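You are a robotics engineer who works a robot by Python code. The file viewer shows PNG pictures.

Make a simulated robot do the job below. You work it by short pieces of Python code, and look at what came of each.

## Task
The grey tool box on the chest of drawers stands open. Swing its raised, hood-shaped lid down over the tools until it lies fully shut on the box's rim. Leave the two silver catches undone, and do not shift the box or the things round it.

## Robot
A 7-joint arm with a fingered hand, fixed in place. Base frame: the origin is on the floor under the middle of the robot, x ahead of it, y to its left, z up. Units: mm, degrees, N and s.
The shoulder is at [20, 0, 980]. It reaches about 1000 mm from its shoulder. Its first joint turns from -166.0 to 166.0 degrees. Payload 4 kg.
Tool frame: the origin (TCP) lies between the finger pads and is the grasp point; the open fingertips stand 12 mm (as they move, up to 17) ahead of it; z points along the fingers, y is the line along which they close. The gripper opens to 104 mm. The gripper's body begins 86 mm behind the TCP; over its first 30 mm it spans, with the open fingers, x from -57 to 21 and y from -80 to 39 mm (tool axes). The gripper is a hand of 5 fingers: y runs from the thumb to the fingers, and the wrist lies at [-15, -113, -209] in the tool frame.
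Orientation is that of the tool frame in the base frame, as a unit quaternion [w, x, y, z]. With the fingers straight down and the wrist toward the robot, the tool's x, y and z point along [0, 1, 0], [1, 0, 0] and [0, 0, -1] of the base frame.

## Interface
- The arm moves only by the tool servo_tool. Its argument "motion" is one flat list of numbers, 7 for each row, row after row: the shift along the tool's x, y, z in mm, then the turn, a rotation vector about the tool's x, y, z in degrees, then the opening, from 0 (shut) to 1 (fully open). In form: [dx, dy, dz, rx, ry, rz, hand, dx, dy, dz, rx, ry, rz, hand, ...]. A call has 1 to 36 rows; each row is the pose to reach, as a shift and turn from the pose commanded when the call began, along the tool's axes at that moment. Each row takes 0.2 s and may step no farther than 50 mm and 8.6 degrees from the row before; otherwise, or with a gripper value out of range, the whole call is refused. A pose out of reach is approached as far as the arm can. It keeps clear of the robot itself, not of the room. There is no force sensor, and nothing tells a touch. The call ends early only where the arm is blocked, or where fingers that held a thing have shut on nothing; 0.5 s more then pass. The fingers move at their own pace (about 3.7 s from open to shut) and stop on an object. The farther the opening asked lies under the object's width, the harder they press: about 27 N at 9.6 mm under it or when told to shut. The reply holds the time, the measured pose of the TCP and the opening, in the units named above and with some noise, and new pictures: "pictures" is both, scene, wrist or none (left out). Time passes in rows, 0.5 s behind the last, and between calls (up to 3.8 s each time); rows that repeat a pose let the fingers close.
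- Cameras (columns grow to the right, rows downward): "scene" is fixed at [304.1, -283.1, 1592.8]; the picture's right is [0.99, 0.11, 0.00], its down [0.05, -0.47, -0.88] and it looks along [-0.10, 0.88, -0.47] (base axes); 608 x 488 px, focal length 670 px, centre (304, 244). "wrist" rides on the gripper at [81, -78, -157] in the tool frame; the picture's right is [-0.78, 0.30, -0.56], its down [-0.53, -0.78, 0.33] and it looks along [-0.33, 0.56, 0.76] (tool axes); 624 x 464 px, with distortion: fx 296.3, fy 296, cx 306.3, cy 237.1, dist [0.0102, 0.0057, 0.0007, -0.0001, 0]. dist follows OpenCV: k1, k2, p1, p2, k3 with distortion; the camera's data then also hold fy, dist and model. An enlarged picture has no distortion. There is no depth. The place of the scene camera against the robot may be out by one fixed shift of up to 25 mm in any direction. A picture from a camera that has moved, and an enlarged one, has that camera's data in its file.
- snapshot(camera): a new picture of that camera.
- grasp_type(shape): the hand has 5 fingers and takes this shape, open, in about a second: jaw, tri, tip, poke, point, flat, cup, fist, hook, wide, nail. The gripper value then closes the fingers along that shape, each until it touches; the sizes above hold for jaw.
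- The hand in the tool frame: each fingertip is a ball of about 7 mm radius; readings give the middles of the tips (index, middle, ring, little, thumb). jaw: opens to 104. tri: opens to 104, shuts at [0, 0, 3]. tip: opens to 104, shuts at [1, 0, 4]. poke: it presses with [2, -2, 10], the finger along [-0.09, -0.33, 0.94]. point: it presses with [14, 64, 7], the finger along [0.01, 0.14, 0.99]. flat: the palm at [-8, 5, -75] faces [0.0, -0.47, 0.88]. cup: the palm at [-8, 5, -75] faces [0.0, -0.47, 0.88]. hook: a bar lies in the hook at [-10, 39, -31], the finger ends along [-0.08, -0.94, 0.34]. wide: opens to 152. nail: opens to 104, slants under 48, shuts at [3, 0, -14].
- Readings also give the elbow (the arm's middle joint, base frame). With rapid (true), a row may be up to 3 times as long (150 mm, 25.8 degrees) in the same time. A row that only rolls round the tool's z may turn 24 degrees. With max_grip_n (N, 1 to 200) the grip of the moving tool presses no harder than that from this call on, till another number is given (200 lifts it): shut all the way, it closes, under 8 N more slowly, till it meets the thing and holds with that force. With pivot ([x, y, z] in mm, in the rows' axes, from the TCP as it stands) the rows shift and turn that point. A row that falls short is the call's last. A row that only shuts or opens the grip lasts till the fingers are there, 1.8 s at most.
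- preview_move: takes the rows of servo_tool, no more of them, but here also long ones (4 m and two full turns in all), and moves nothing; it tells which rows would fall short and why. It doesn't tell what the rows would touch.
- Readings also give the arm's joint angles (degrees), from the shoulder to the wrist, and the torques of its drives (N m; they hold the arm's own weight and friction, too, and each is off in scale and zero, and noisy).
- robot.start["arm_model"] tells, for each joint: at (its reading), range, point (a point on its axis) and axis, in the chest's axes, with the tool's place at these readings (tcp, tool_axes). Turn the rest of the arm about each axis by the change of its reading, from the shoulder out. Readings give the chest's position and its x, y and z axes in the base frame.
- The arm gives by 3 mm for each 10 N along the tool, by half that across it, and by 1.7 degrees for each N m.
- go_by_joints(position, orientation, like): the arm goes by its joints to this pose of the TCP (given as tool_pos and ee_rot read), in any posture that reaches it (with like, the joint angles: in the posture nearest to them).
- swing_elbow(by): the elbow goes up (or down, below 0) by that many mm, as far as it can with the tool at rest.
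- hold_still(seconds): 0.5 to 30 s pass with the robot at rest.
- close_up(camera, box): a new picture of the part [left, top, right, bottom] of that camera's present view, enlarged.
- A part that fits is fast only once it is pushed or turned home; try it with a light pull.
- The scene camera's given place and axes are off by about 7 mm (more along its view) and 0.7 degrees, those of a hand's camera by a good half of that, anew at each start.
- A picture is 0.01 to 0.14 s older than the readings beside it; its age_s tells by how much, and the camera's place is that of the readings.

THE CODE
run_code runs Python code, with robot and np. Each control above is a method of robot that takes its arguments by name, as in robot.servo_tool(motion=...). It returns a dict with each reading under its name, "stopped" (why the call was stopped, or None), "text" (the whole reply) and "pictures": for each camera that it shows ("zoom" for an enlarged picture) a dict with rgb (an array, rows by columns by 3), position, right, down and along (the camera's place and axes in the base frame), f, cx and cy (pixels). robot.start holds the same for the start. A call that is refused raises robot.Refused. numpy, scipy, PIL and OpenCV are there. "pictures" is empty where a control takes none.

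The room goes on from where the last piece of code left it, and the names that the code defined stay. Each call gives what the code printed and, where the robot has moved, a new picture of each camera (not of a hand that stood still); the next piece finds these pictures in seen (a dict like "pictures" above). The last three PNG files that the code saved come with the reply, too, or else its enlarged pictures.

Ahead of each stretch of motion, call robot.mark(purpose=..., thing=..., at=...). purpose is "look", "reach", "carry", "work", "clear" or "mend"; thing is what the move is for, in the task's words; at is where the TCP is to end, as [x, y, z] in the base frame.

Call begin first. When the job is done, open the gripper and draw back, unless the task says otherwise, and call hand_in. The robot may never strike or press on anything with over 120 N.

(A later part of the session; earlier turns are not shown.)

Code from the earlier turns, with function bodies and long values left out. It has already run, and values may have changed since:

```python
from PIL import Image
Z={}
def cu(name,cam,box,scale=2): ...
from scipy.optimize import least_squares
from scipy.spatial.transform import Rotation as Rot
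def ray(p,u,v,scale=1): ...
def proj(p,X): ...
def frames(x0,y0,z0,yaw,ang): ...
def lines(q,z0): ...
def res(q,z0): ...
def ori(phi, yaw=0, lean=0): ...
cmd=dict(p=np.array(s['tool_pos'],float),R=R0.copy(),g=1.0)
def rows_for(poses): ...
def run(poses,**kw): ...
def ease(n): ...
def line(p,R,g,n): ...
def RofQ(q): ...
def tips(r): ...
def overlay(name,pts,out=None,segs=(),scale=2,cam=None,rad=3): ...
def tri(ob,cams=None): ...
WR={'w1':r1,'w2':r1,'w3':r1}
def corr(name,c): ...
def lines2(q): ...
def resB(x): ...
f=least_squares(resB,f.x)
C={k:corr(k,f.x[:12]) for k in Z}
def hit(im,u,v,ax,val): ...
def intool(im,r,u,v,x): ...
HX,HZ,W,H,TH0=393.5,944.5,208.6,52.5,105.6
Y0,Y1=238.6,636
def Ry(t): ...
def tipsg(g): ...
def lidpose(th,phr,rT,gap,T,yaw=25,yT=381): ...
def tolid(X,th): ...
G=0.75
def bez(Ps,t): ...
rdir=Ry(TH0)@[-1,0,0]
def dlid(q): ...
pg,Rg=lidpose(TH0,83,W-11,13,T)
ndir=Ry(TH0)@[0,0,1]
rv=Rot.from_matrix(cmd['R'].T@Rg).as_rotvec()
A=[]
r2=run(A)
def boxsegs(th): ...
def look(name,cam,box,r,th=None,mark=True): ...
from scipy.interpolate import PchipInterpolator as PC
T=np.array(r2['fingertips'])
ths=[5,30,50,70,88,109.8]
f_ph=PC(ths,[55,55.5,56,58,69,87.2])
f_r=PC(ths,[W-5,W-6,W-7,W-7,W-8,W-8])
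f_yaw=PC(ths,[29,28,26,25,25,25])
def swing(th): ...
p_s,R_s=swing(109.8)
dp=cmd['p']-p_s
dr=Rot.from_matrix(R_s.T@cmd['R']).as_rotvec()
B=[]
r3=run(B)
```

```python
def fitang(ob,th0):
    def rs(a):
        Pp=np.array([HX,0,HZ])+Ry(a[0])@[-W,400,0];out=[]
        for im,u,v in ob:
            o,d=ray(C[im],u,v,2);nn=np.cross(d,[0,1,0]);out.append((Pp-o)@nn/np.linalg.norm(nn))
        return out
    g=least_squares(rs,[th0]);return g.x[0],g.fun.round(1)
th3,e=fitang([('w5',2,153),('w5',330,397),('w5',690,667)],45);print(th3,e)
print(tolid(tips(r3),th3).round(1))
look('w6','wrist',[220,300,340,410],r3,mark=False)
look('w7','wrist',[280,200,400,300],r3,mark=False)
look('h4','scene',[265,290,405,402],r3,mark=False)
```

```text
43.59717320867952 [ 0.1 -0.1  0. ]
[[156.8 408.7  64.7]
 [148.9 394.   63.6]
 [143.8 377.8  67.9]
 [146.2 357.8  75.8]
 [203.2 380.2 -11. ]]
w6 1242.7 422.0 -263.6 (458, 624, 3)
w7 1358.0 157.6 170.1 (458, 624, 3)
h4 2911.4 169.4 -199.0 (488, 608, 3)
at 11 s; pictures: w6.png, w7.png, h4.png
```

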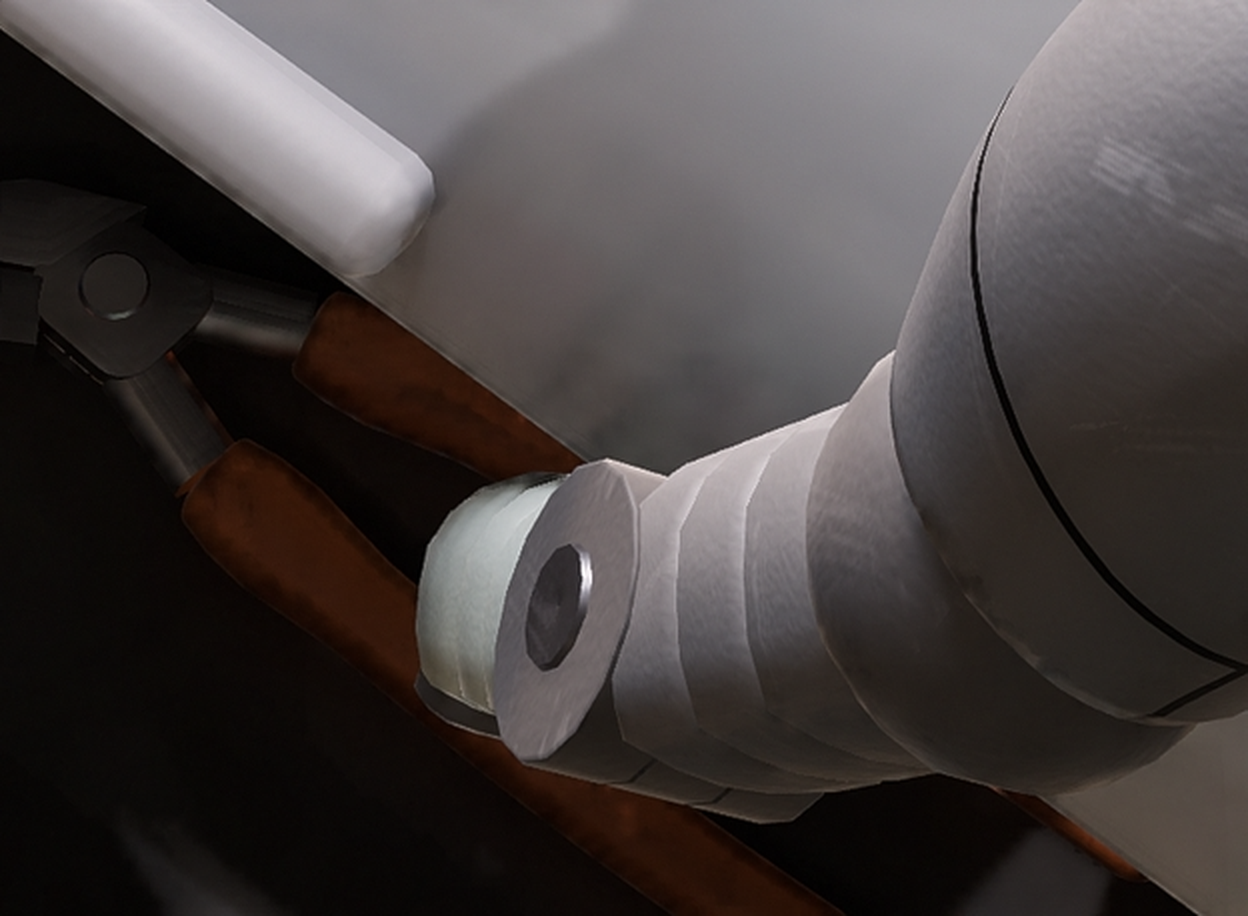

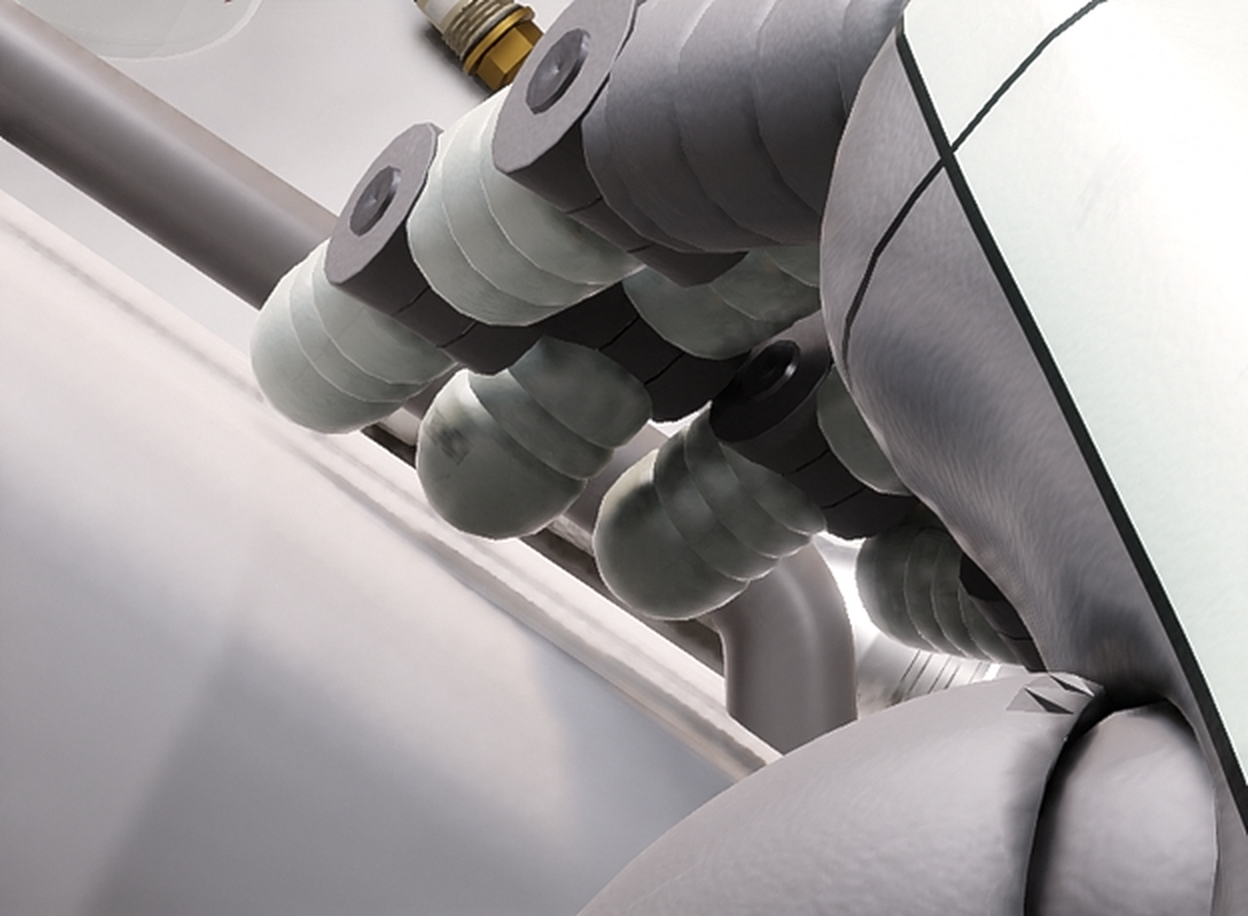

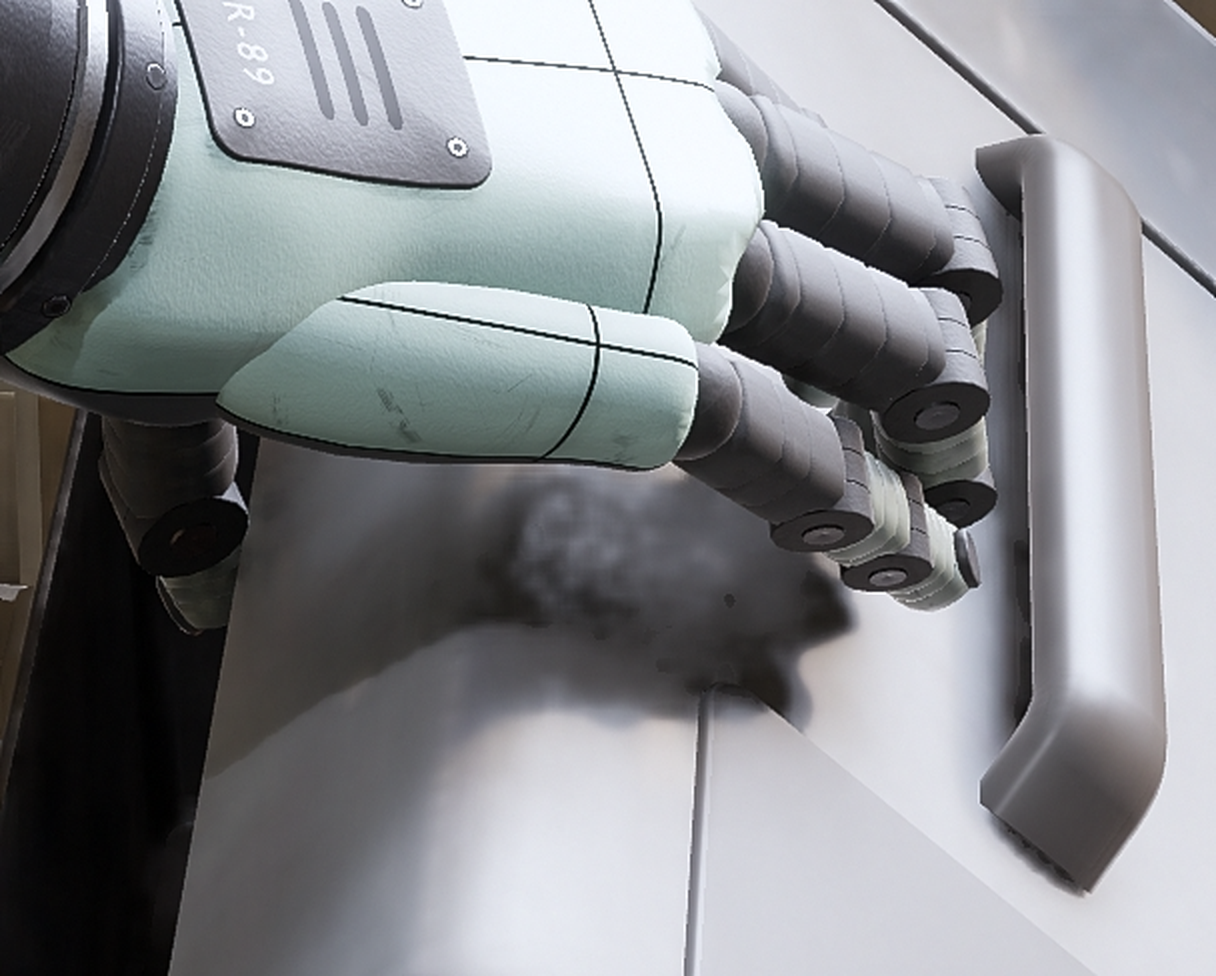

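```python
# dense path of thumb centre and orientation
path=[]
for th in np.linspace(45,9,60):
    p,R=swing(th);path.append((p+R@T[4],R))
cx_,cz_=HX-W,945.0
Rend=path[-1][1];Rfin=ori(50,29);rvf=Rot.from_matrix(Rend.T@Rfin).as_rotvec()
t0=path[-1][0];print('thumb at 9 deg',t0.round(1))
way=np.array([t0,[187.5,382,957.0],[183.5,382,955.2],[179.5,382,953.2],[176.5,382,950.5],[174,382,947.5],[171.5,382,946.5]])
sw=np.r_[0,np.cumsum(np.linalg.norm(np.diff(way,axis=0),axis=1))];fw=PC(sw,way)
for u in np.linspace(0,1,31)[1:]:
    path.append((fw(u*sw[-1]),Rend@Rot.from_rotvec(rvf*u).as_matrix()))
X=np.array([a for a,_ in path]);sl=np.r_[0,np.cumsum(np.linalg.norm(np.diff(X,axis=0),axis=1))]
from scipy.spatial.transform import Slerp
slp=Slerp(sl,Rot.from_matrix([b for _,b in path]))
steps=np.array([3,7,11,14,15,15,15,14,12,10,8,6,5,4,3.5,3,3,3,2.5,2.5,2,1.5]);ss=np.minimum(np.cumsum(steps)/steps.sum()*sl[-1],sl[-1])
D=[]
for v in ss:
    tp=np.array([np.interp(v,sl,X[:,i]) for i in range(3)]);R=slp(v).as_matrix();D.append((tp-R@T[4],R,G))
    print(tp.round(1),'rim dist',np.hypot(tp[0]-cx_,tp[2]-cz_).round(1),'wrist',(D[-1][0]+R@[-15,-113,-209]).round(0),'cam',(D[-1][0]+R@[81,-78,-157]).round(0),'body',(D[-1][0]+R@[-15,-80,-116]).round(0))
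pv=robot.preview_move(motion=rows_for(D));print(pv['text'])
if pv['text'].startswith('every row is in reach'):
    robot.mark(purpose='work',thing='lid of the grey tool box',at=[float(v) for v in D[-1][0]])
    r4=run(D)
    print(tips(r4).round(1))
    look('w8','wrist',[0,130,440,464],r4,mark=False)
    look('h5','scene',[160,270,432,488],r4,0)
```

```text
thumb at 9 deg [190.1 382.  960.7]
[ 237.4  382.  1073.3] rim dist 138.6 wrist [ 151.  273. 1247.] cam [ 160.  387. 1238.] body [ 195.  316. 1170.]
[ 233.2  382.  1068.2] rim dist 132.3 wrist [ 142.  272. 1239.] cam [ 151.  386. 1230.] body [ 188.  315. 1163.]
[ 226.9  382.  1059.9] rim dist 122.4 wrist [ 127.  271. 1226.] cam [ 136.  385. 1218.] body [ 177.  315. 1152.]
[ 219.5  382.  1049. ] rim dist 109.6 wrist [ 110.  270. 1208.] cam [ 119.  384. 1201.] body [ 164.  314. 1138.]
[ 212.5  382.  1036.7] rim dist 95.8 wrist [  93.  269. 1187.] cam [ 102.  383. 1181.] body [ 152.  313. 1121.]
[ 206.3  382.  1023.9] rim dist 81.8 wrist [  77.  268. 1166.] cam [  86.  382. 1160.] body [ 140.  313. 1104.]
[ 201.1  382.  1010.8] rim dist 67.7 wrist [  63.  267. 1143.] cam [  72.  382. 1139.] body [ 130.  313. 1086.]
[197.  382.  998.2] rim dist 54.6 wrist [  51.  267. 1121.] cam [  60.  381. 1118.] body [ 121.  312. 1069.]
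[194.2 382.  987.2] rim dist 43.3 wrist [  42.  266. 1102.] cam [  50.  381. 1099.] body [ 115.  312. 1054.]
[192.4 382.  978. ] rim dist 33.8 wrist [  35.  266. 1086.] cam [  44.  381. 1083.] body [ 110.  312. 1041.]
[191.2 382.  970.5] rim dist 26.3 wrist [  31.  266. 1073.] cam [  39.  380. 1070.] body [ 107.  312. 1030.]
[190.5 382.  964.9] rim dist 20.7 wrist [  27.  266. 1063.] cam [  35.  380. 1060.] body [ 105.  312. 1022.]
[189.9 382.  960.2] rim dist 16.0 wrist [  25.  266. 1054.] cam [  33.  380. 1052.] body [ 103.  312. 1016.]
[187.7 382.  957.2] rim dist 12.5 wrist [  21.  266. 1050.] cam [  29.  381. 1047.] body [ 100.  312. 1012.]
[184.8 382.  955.7] rim dist 10.7 wrist [  17.  267. 1047.] cam [  25.  381. 1044.] body [  96.  312. 1010.]
[182.2 382.  954.6] rim dist 10.0 wrist [  14.  267. 1045.] cam [  22.  381. 1041.] body [  93.  313. 1008.]
[179.7 382.  953.3] rim dist 9.8 wrist [  11.  268. 1043.] cam [  19.  382. 1038.] body [  90.  313. 1007.]
[177.5 382.  951.5] rim dist 9.9 wrist [   8.  268. 1040.] cam [  16.  382. 1035.] body [  88.  313. 1004.]
[175.9 382.  949.8] rim dist 10.2 wrist [   6.  268. 1038.] cam [  14.  382. 1032.] body [  86.  313. 1002.]
[174.5 382.  947.9] rim dist 10.8 wrist [   4.  269. 1035.] cam [  11.  383. 1029.] body [  84.  313. 1000.]
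[172.9 382.  946.9] rim dist 12.2 wrist [1.000e+00 2.690e+02 1.033e+03] cam [   9.  383. 1027.] body [ 82. 314. 998.]
[171.5 382.  946.5] rim dist 13.5 wrist [  -0.  269. 1032.] cam [   8.  383. 1026.] body [ 81. 314. 998.]
every row is in reach
fingertips at the last pose, as now bent (base frame): [[221.0, 415.0, 1018.0], [229.0, 400.0, 1018.0], [235.0, 385.0, 1021.0], [234.0, 366.0, 1031.0], [171.0, 380.0, 947.0]]
time: 17.1
tool_pos: [194.5, 393.3, 984.8]
ee_rot: [0.216, 0.462, 0.78, 0.363]
width: 78.0
shape: jaw
fingertips: [[6.3, 46.1, 3.5], [-10.4, 45.7, 4.4], [-27.1, 47.8, -0.4], [-43.8, 47.9, -14.2], [-1.1, -45.7, 3.2]]
joint angles: [-46.6, 15.2, 51.5, 137.8, -112.8, 85.2, 145.4]
joint torques: [0.85, -8.15, 0.78, -4.38, -0.88, 0.97, 0.03]
elbow: [86.7, 73.7, 1347.3]
joints allow a turn about the tool's z of: [40.0, -60.0]
chest position: [0.3, -0.7, 980.3]
chest axes: [[1.0, 0.0, 0.0], [0.0, 1.0, 0.0], [0.0, 0.0, 1.0]]
stopped None cmd [195.9 394.9 984.5]
[[ 219.8  414.4 1017.8]
 [ 228.2  399.9 1017. ]
 [ 234.2  384.2 1021.7]
 [ 233.   364.5 1030.7]
 [ 171.4  379.4  947.8]]
w8 409.5 427.7 147.8 (458, 624, 3)
h5 1498.5 321.9 -57.4 (488, 608, 3)
at 17 s; pictures: scene, wrist, w8.png, h5.png
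```

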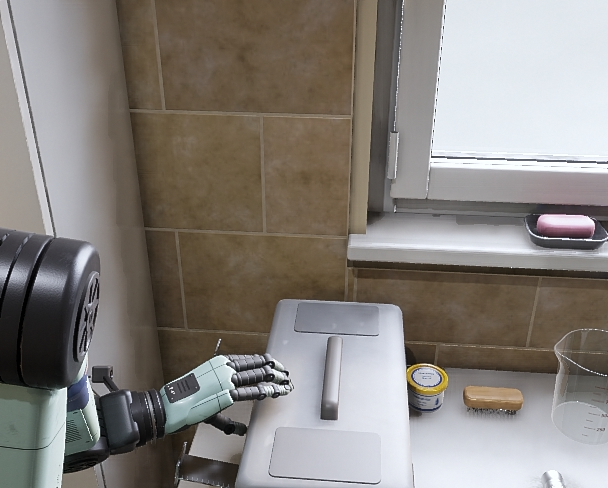

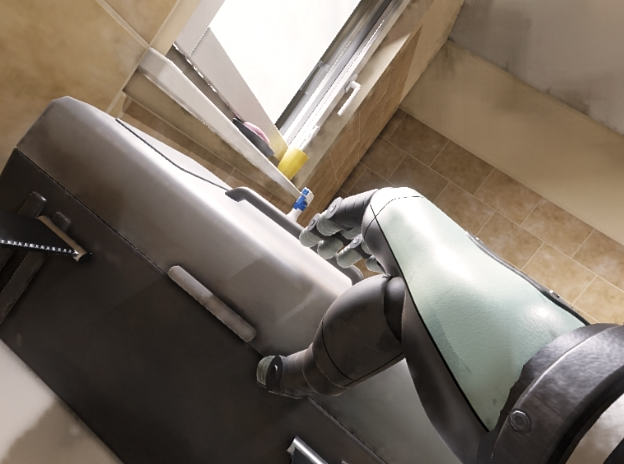

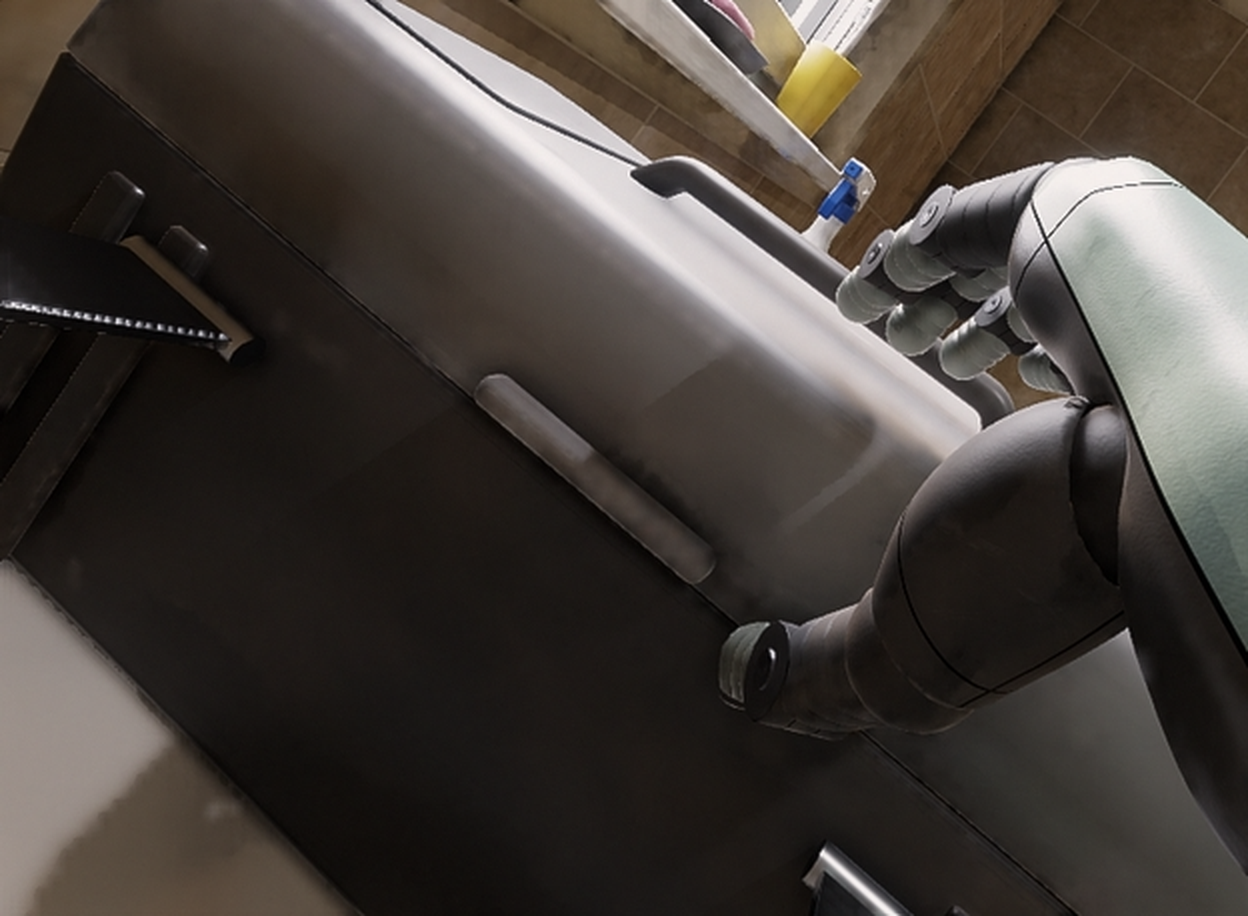

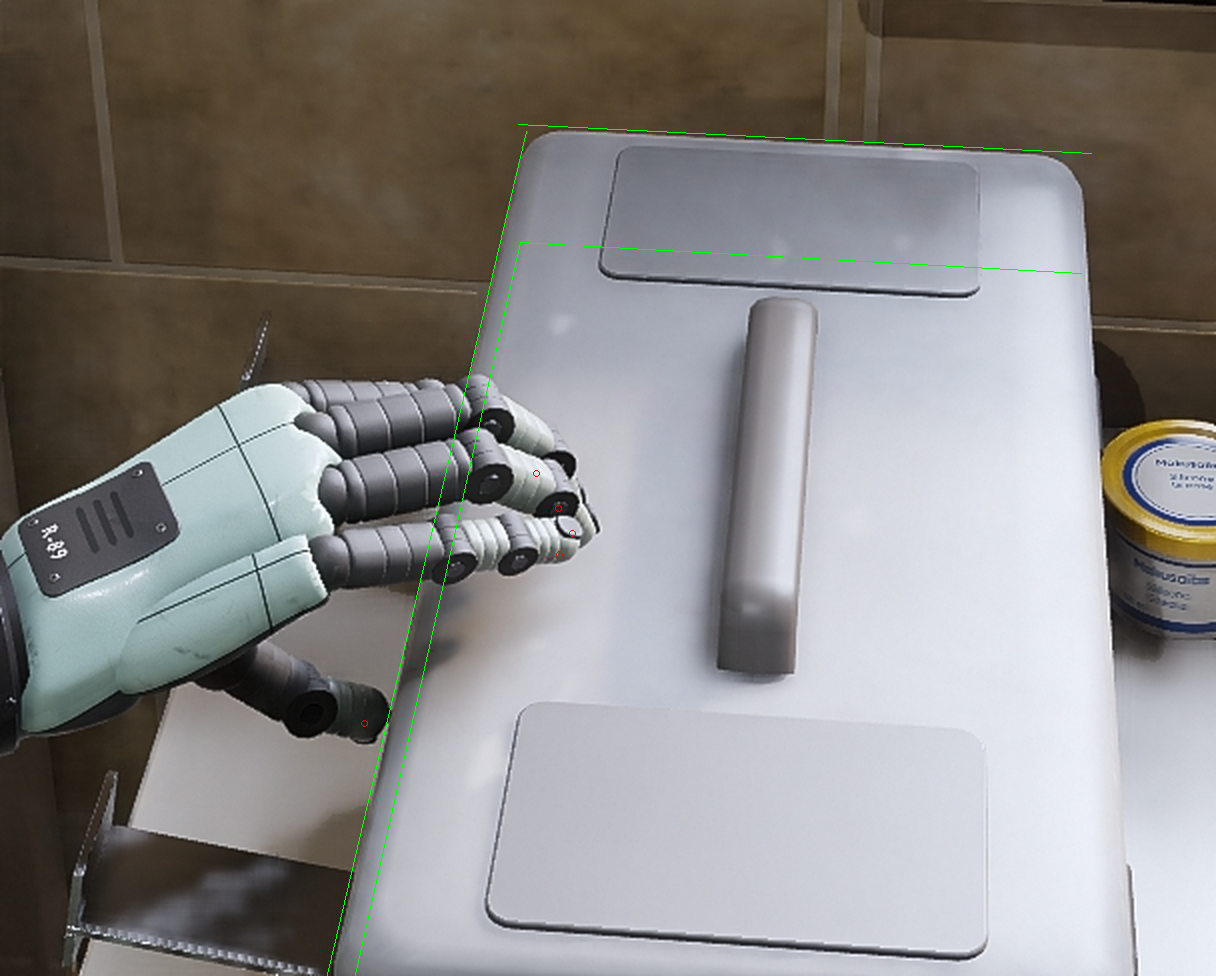

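```python
look('w9','wrist',[0,120,130,240],r4,mark=False)
look('w10','wrist',[240,330,400,464],r4,mark=False)
print(fitang([('w8',75,57),('w8',470,396),('w8',870,735),('w8',1075,908)],0))
```

```text
w9 1137.6 1226.4 447.6 (458, 624, 3)
w10 1026.7 264.6 -321.4 (458, 624, 3)
(np.float64(0.08798583724298559), array([ 0.9,  0.5, -0.4, -1. ]))
at 17 s; pictures: w9.png, w10.png
```

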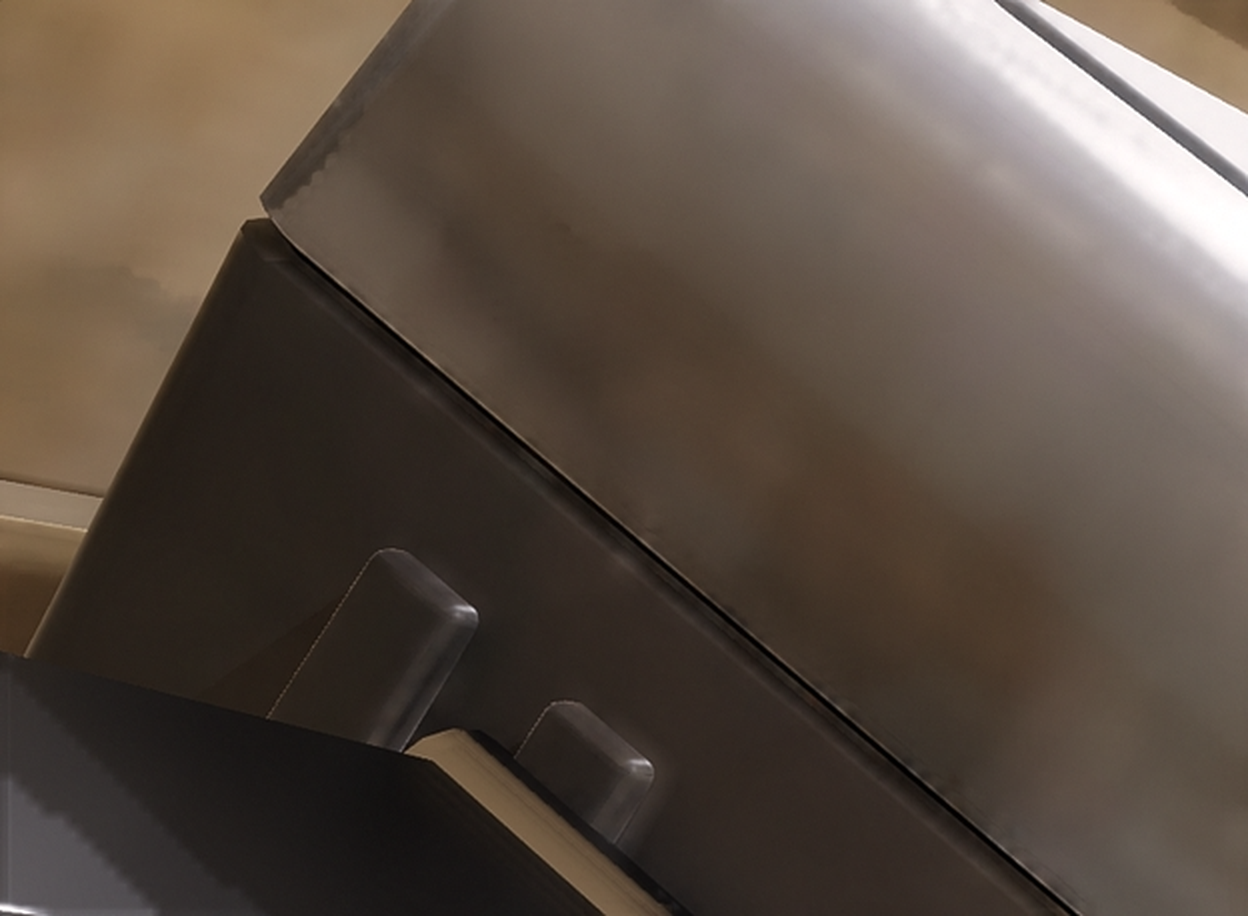

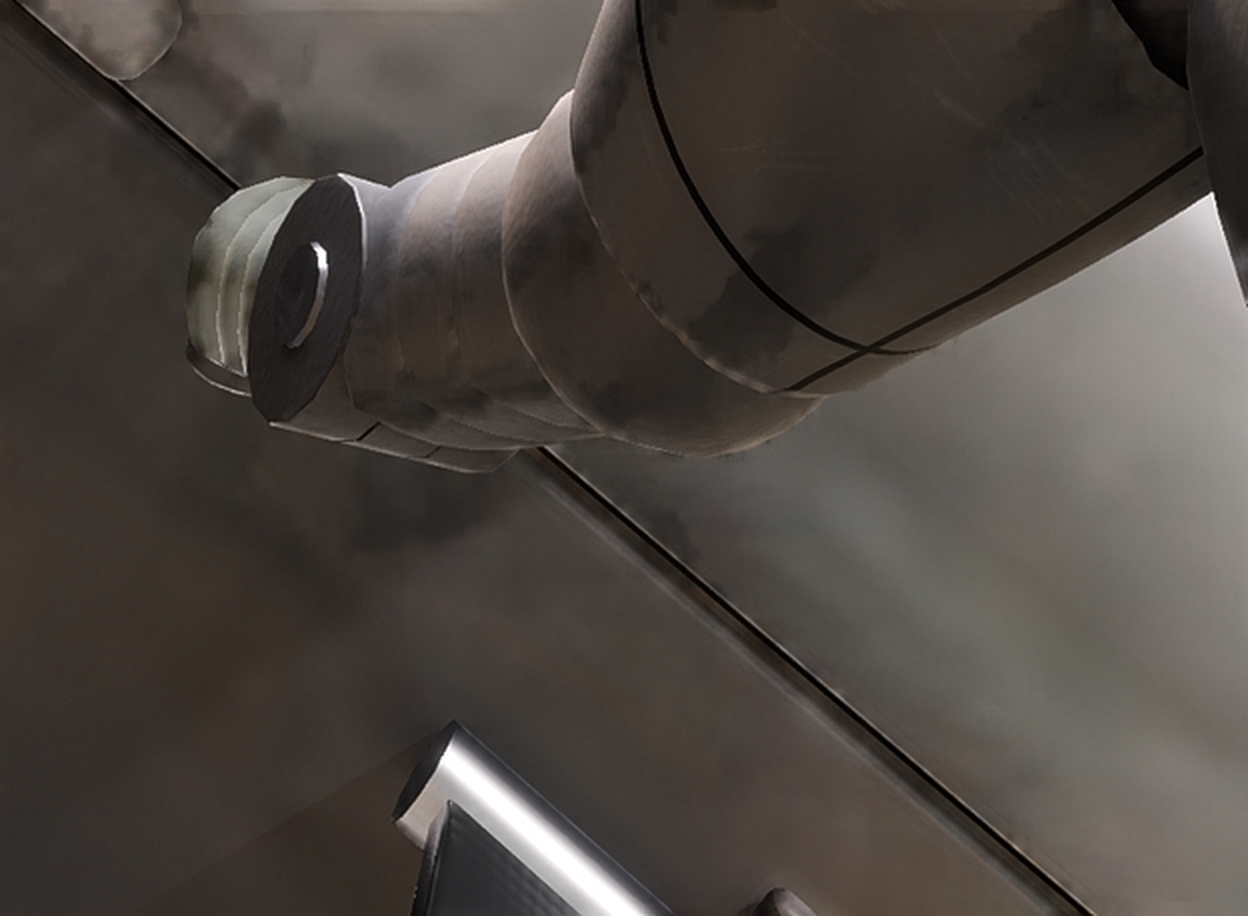

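```python
E=line([186,372,1160],ori(28,29),1.0,11)
for p,R,g in E: print((p+R@tipsg(g)[4]).round(0),(p+R@T[4]).round(0),(p+R@[81,-78,-157]).round(0))
pv=robot.preview_move(motion=rows_for(E));print(pv['text'])
if pv['text'].startswith('every row is in reach'):
    robot.mark(purpose='clear',thing='lid of the grey tool box',at=[186,372,1160])
    r5=run(E)
    look('c2','scene',[160,300,394,488],r5,mark=False)
    Image.blend(Image.fromarray(Z['c']['rgb']),Image.fromarray(Z['c2']['rgb']),0.5).resize((1216,976),Image.LANCZOS).save('blend.png')
```

```text
[173. 381. 949.] [171. 381. 950.] [   8.  383. 1031.]
[171. 379. 959.] [170. 380. 961.] [   8.  382. 1045.]
[168. 376. 976.] [168. 377. 979.] [   9.  381. 1067.]
[164. 372. 997.] [ 165.  373. 1001.] [  10.  379. 1096.]
[ 159.  367. 1022.] [ 162.  369. 1027.] [  11.  378. 1128.]
[ 154.  362. 1049.] [ 159.  365. 1054.] [  13.  376. 1162.]
[ 150.  357. 1074.] [ 156.  361. 1079.] [  16.  375. 1194.]
[ 146.  352. 1097.] [ 154.  358. 1102.] [  18.  375. 1222.]
[ 143.  349. 1115.] [ 152.  355. 1120.] [  20.  374. 1244.]
[ 141.  347. 1126.] [ 151.  354. 1131.] [  22.  374. 1257.]
[ 141.  346. 1130.] [ 151.  353. 1135.] [  22.  374. 1262.]
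every row is in reach
fingertips at the last pose, as now bent (base frame): [[220.0, 396.0, 1179.0], [228.0, 382.0, 1178.0], [235.0, 367.0, 1182.0], [238.0, 350.0, 1195.0], [152.0, 351.0, 1136.0]]
time: 19.8
tool_pos: [185.2, 369.7, 1161.2]
ee_rot: [0.124, 0.493, 0.836, 0.209]
width: 97.5
shape: jaw
fingertips: [[5.7, 55.8, 4.6], [-10.8, 58.5, 4.4], [-28.6, 59.2, -0.4], [-42.9, 57.6, -19.1], [-1.1, -58.9, 1.7]]
joint angles: [-49.4, -21.5, 29.7, 115.2, -51.7, 48.8, 75.7]
joint torques: [-0.04, -1.51, -1.2, -9.34, -0.88, -0.19, -0.04]
elbow: [-72.2, -106.0, 1334.4]
joints allow a turn about the tool's z of: [110.0, -150.0]
chest position: [0.3, -0.7, 980.3]
chest axes: [[1.0, 0.0, 0.0], [0.0, 1.0, 0.0], [0.0, 0.0, 1.0]]
stopped None cmd [ 186.  372. 1160.]
c2 1740.1 374.1 -145.4 (488, 608, 3)
at 21 s; pictures: scene, wrist, c2.png, blend.png
```

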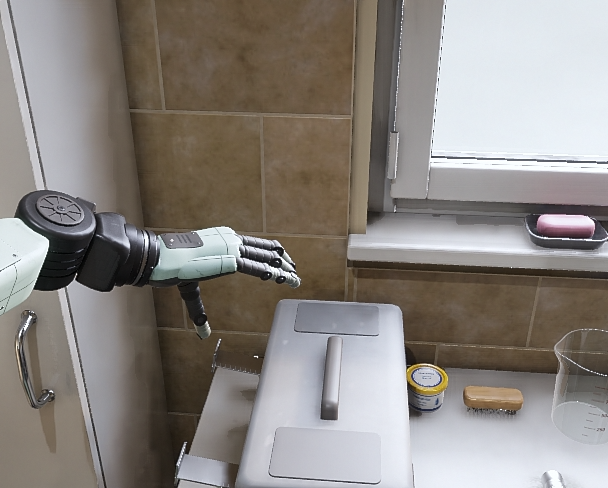

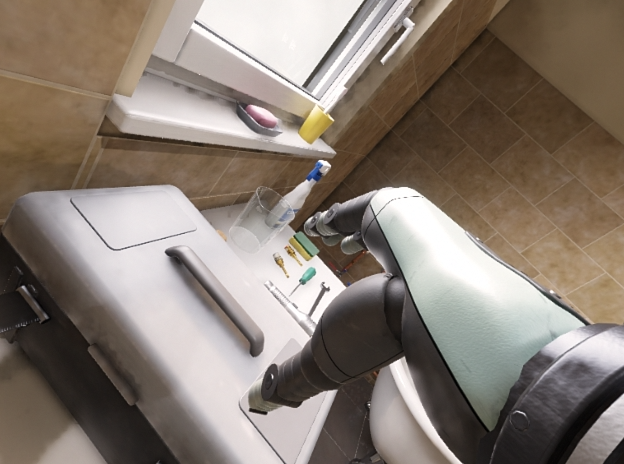

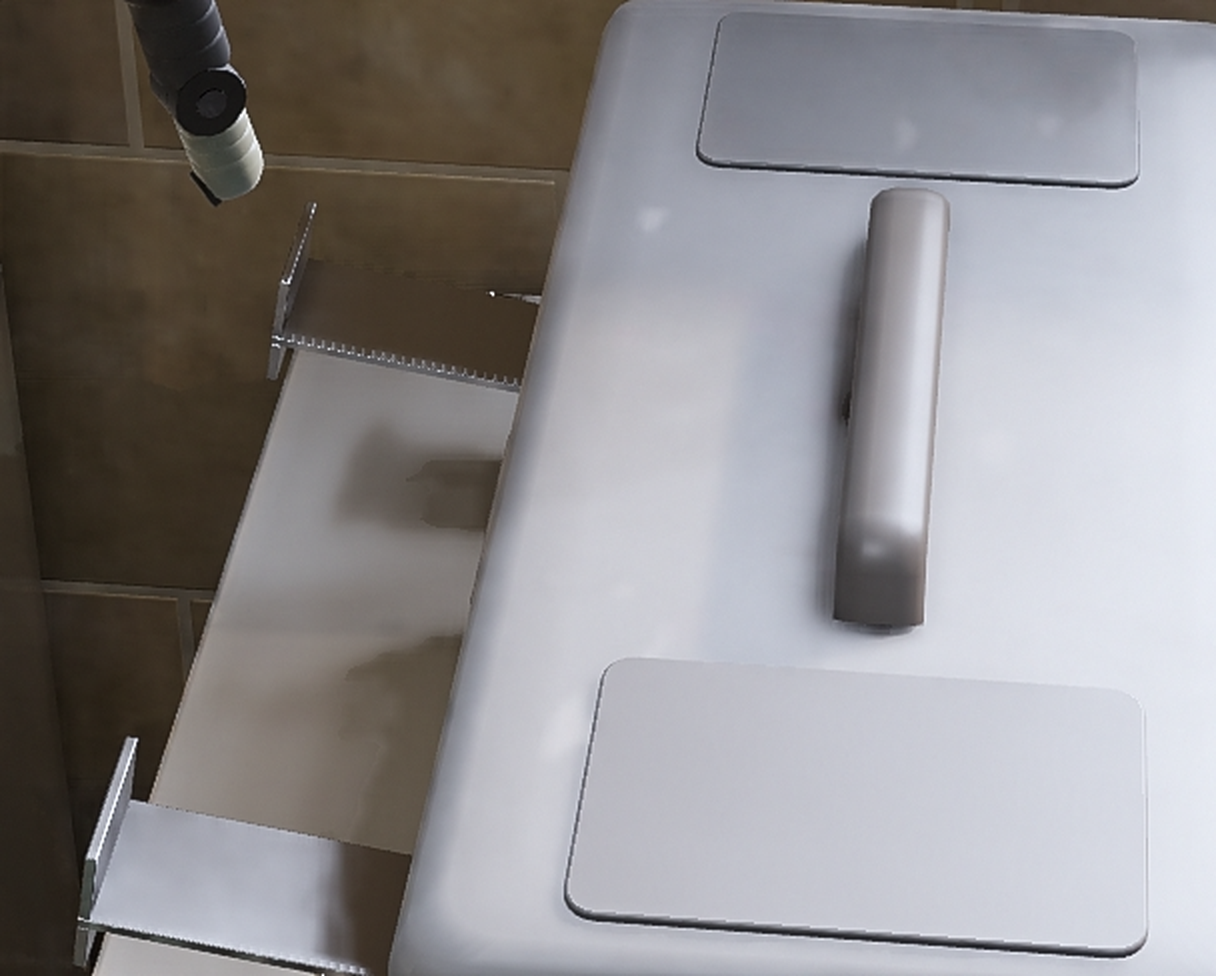

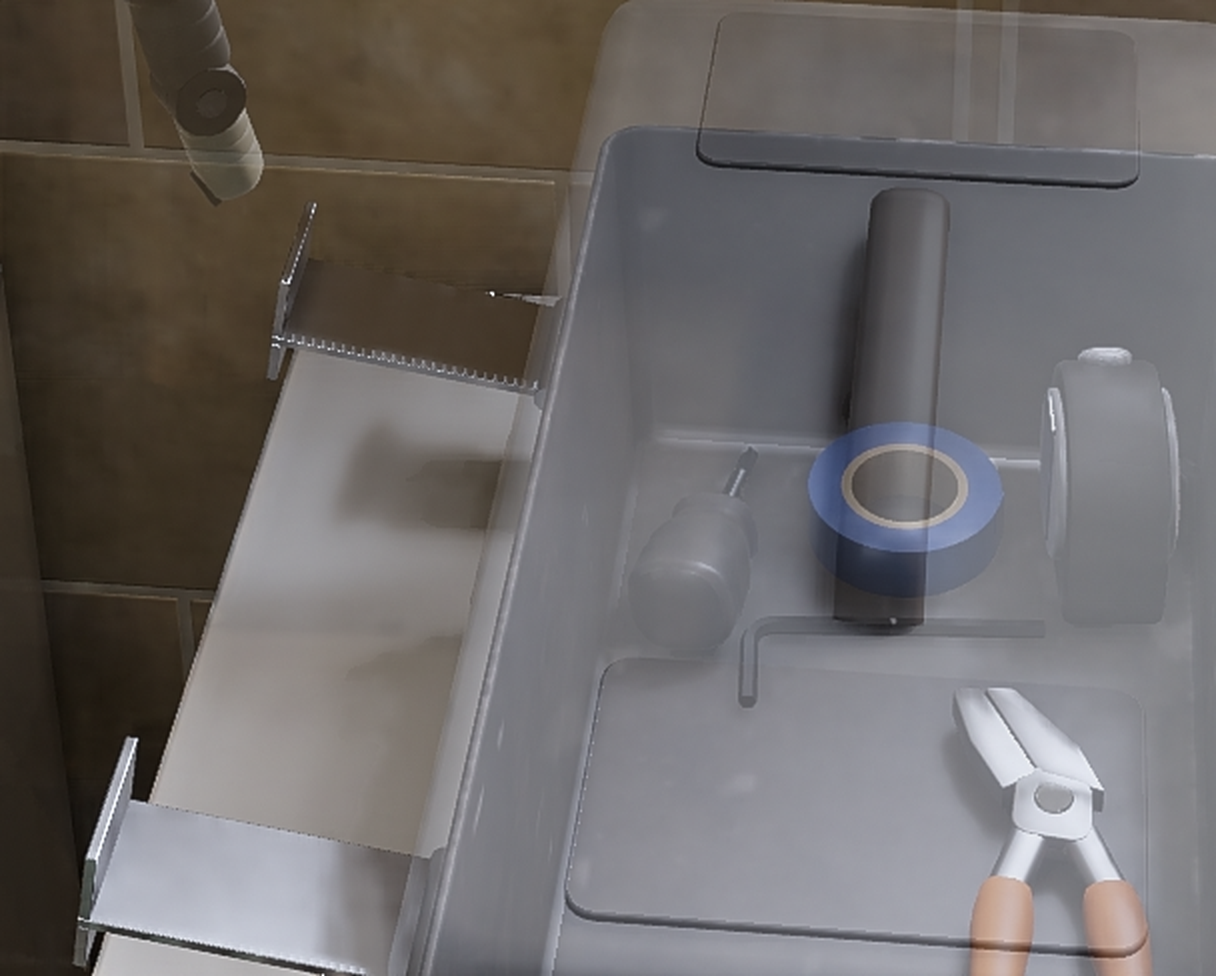

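Request:
hand_in()

```text
Handed in.
```

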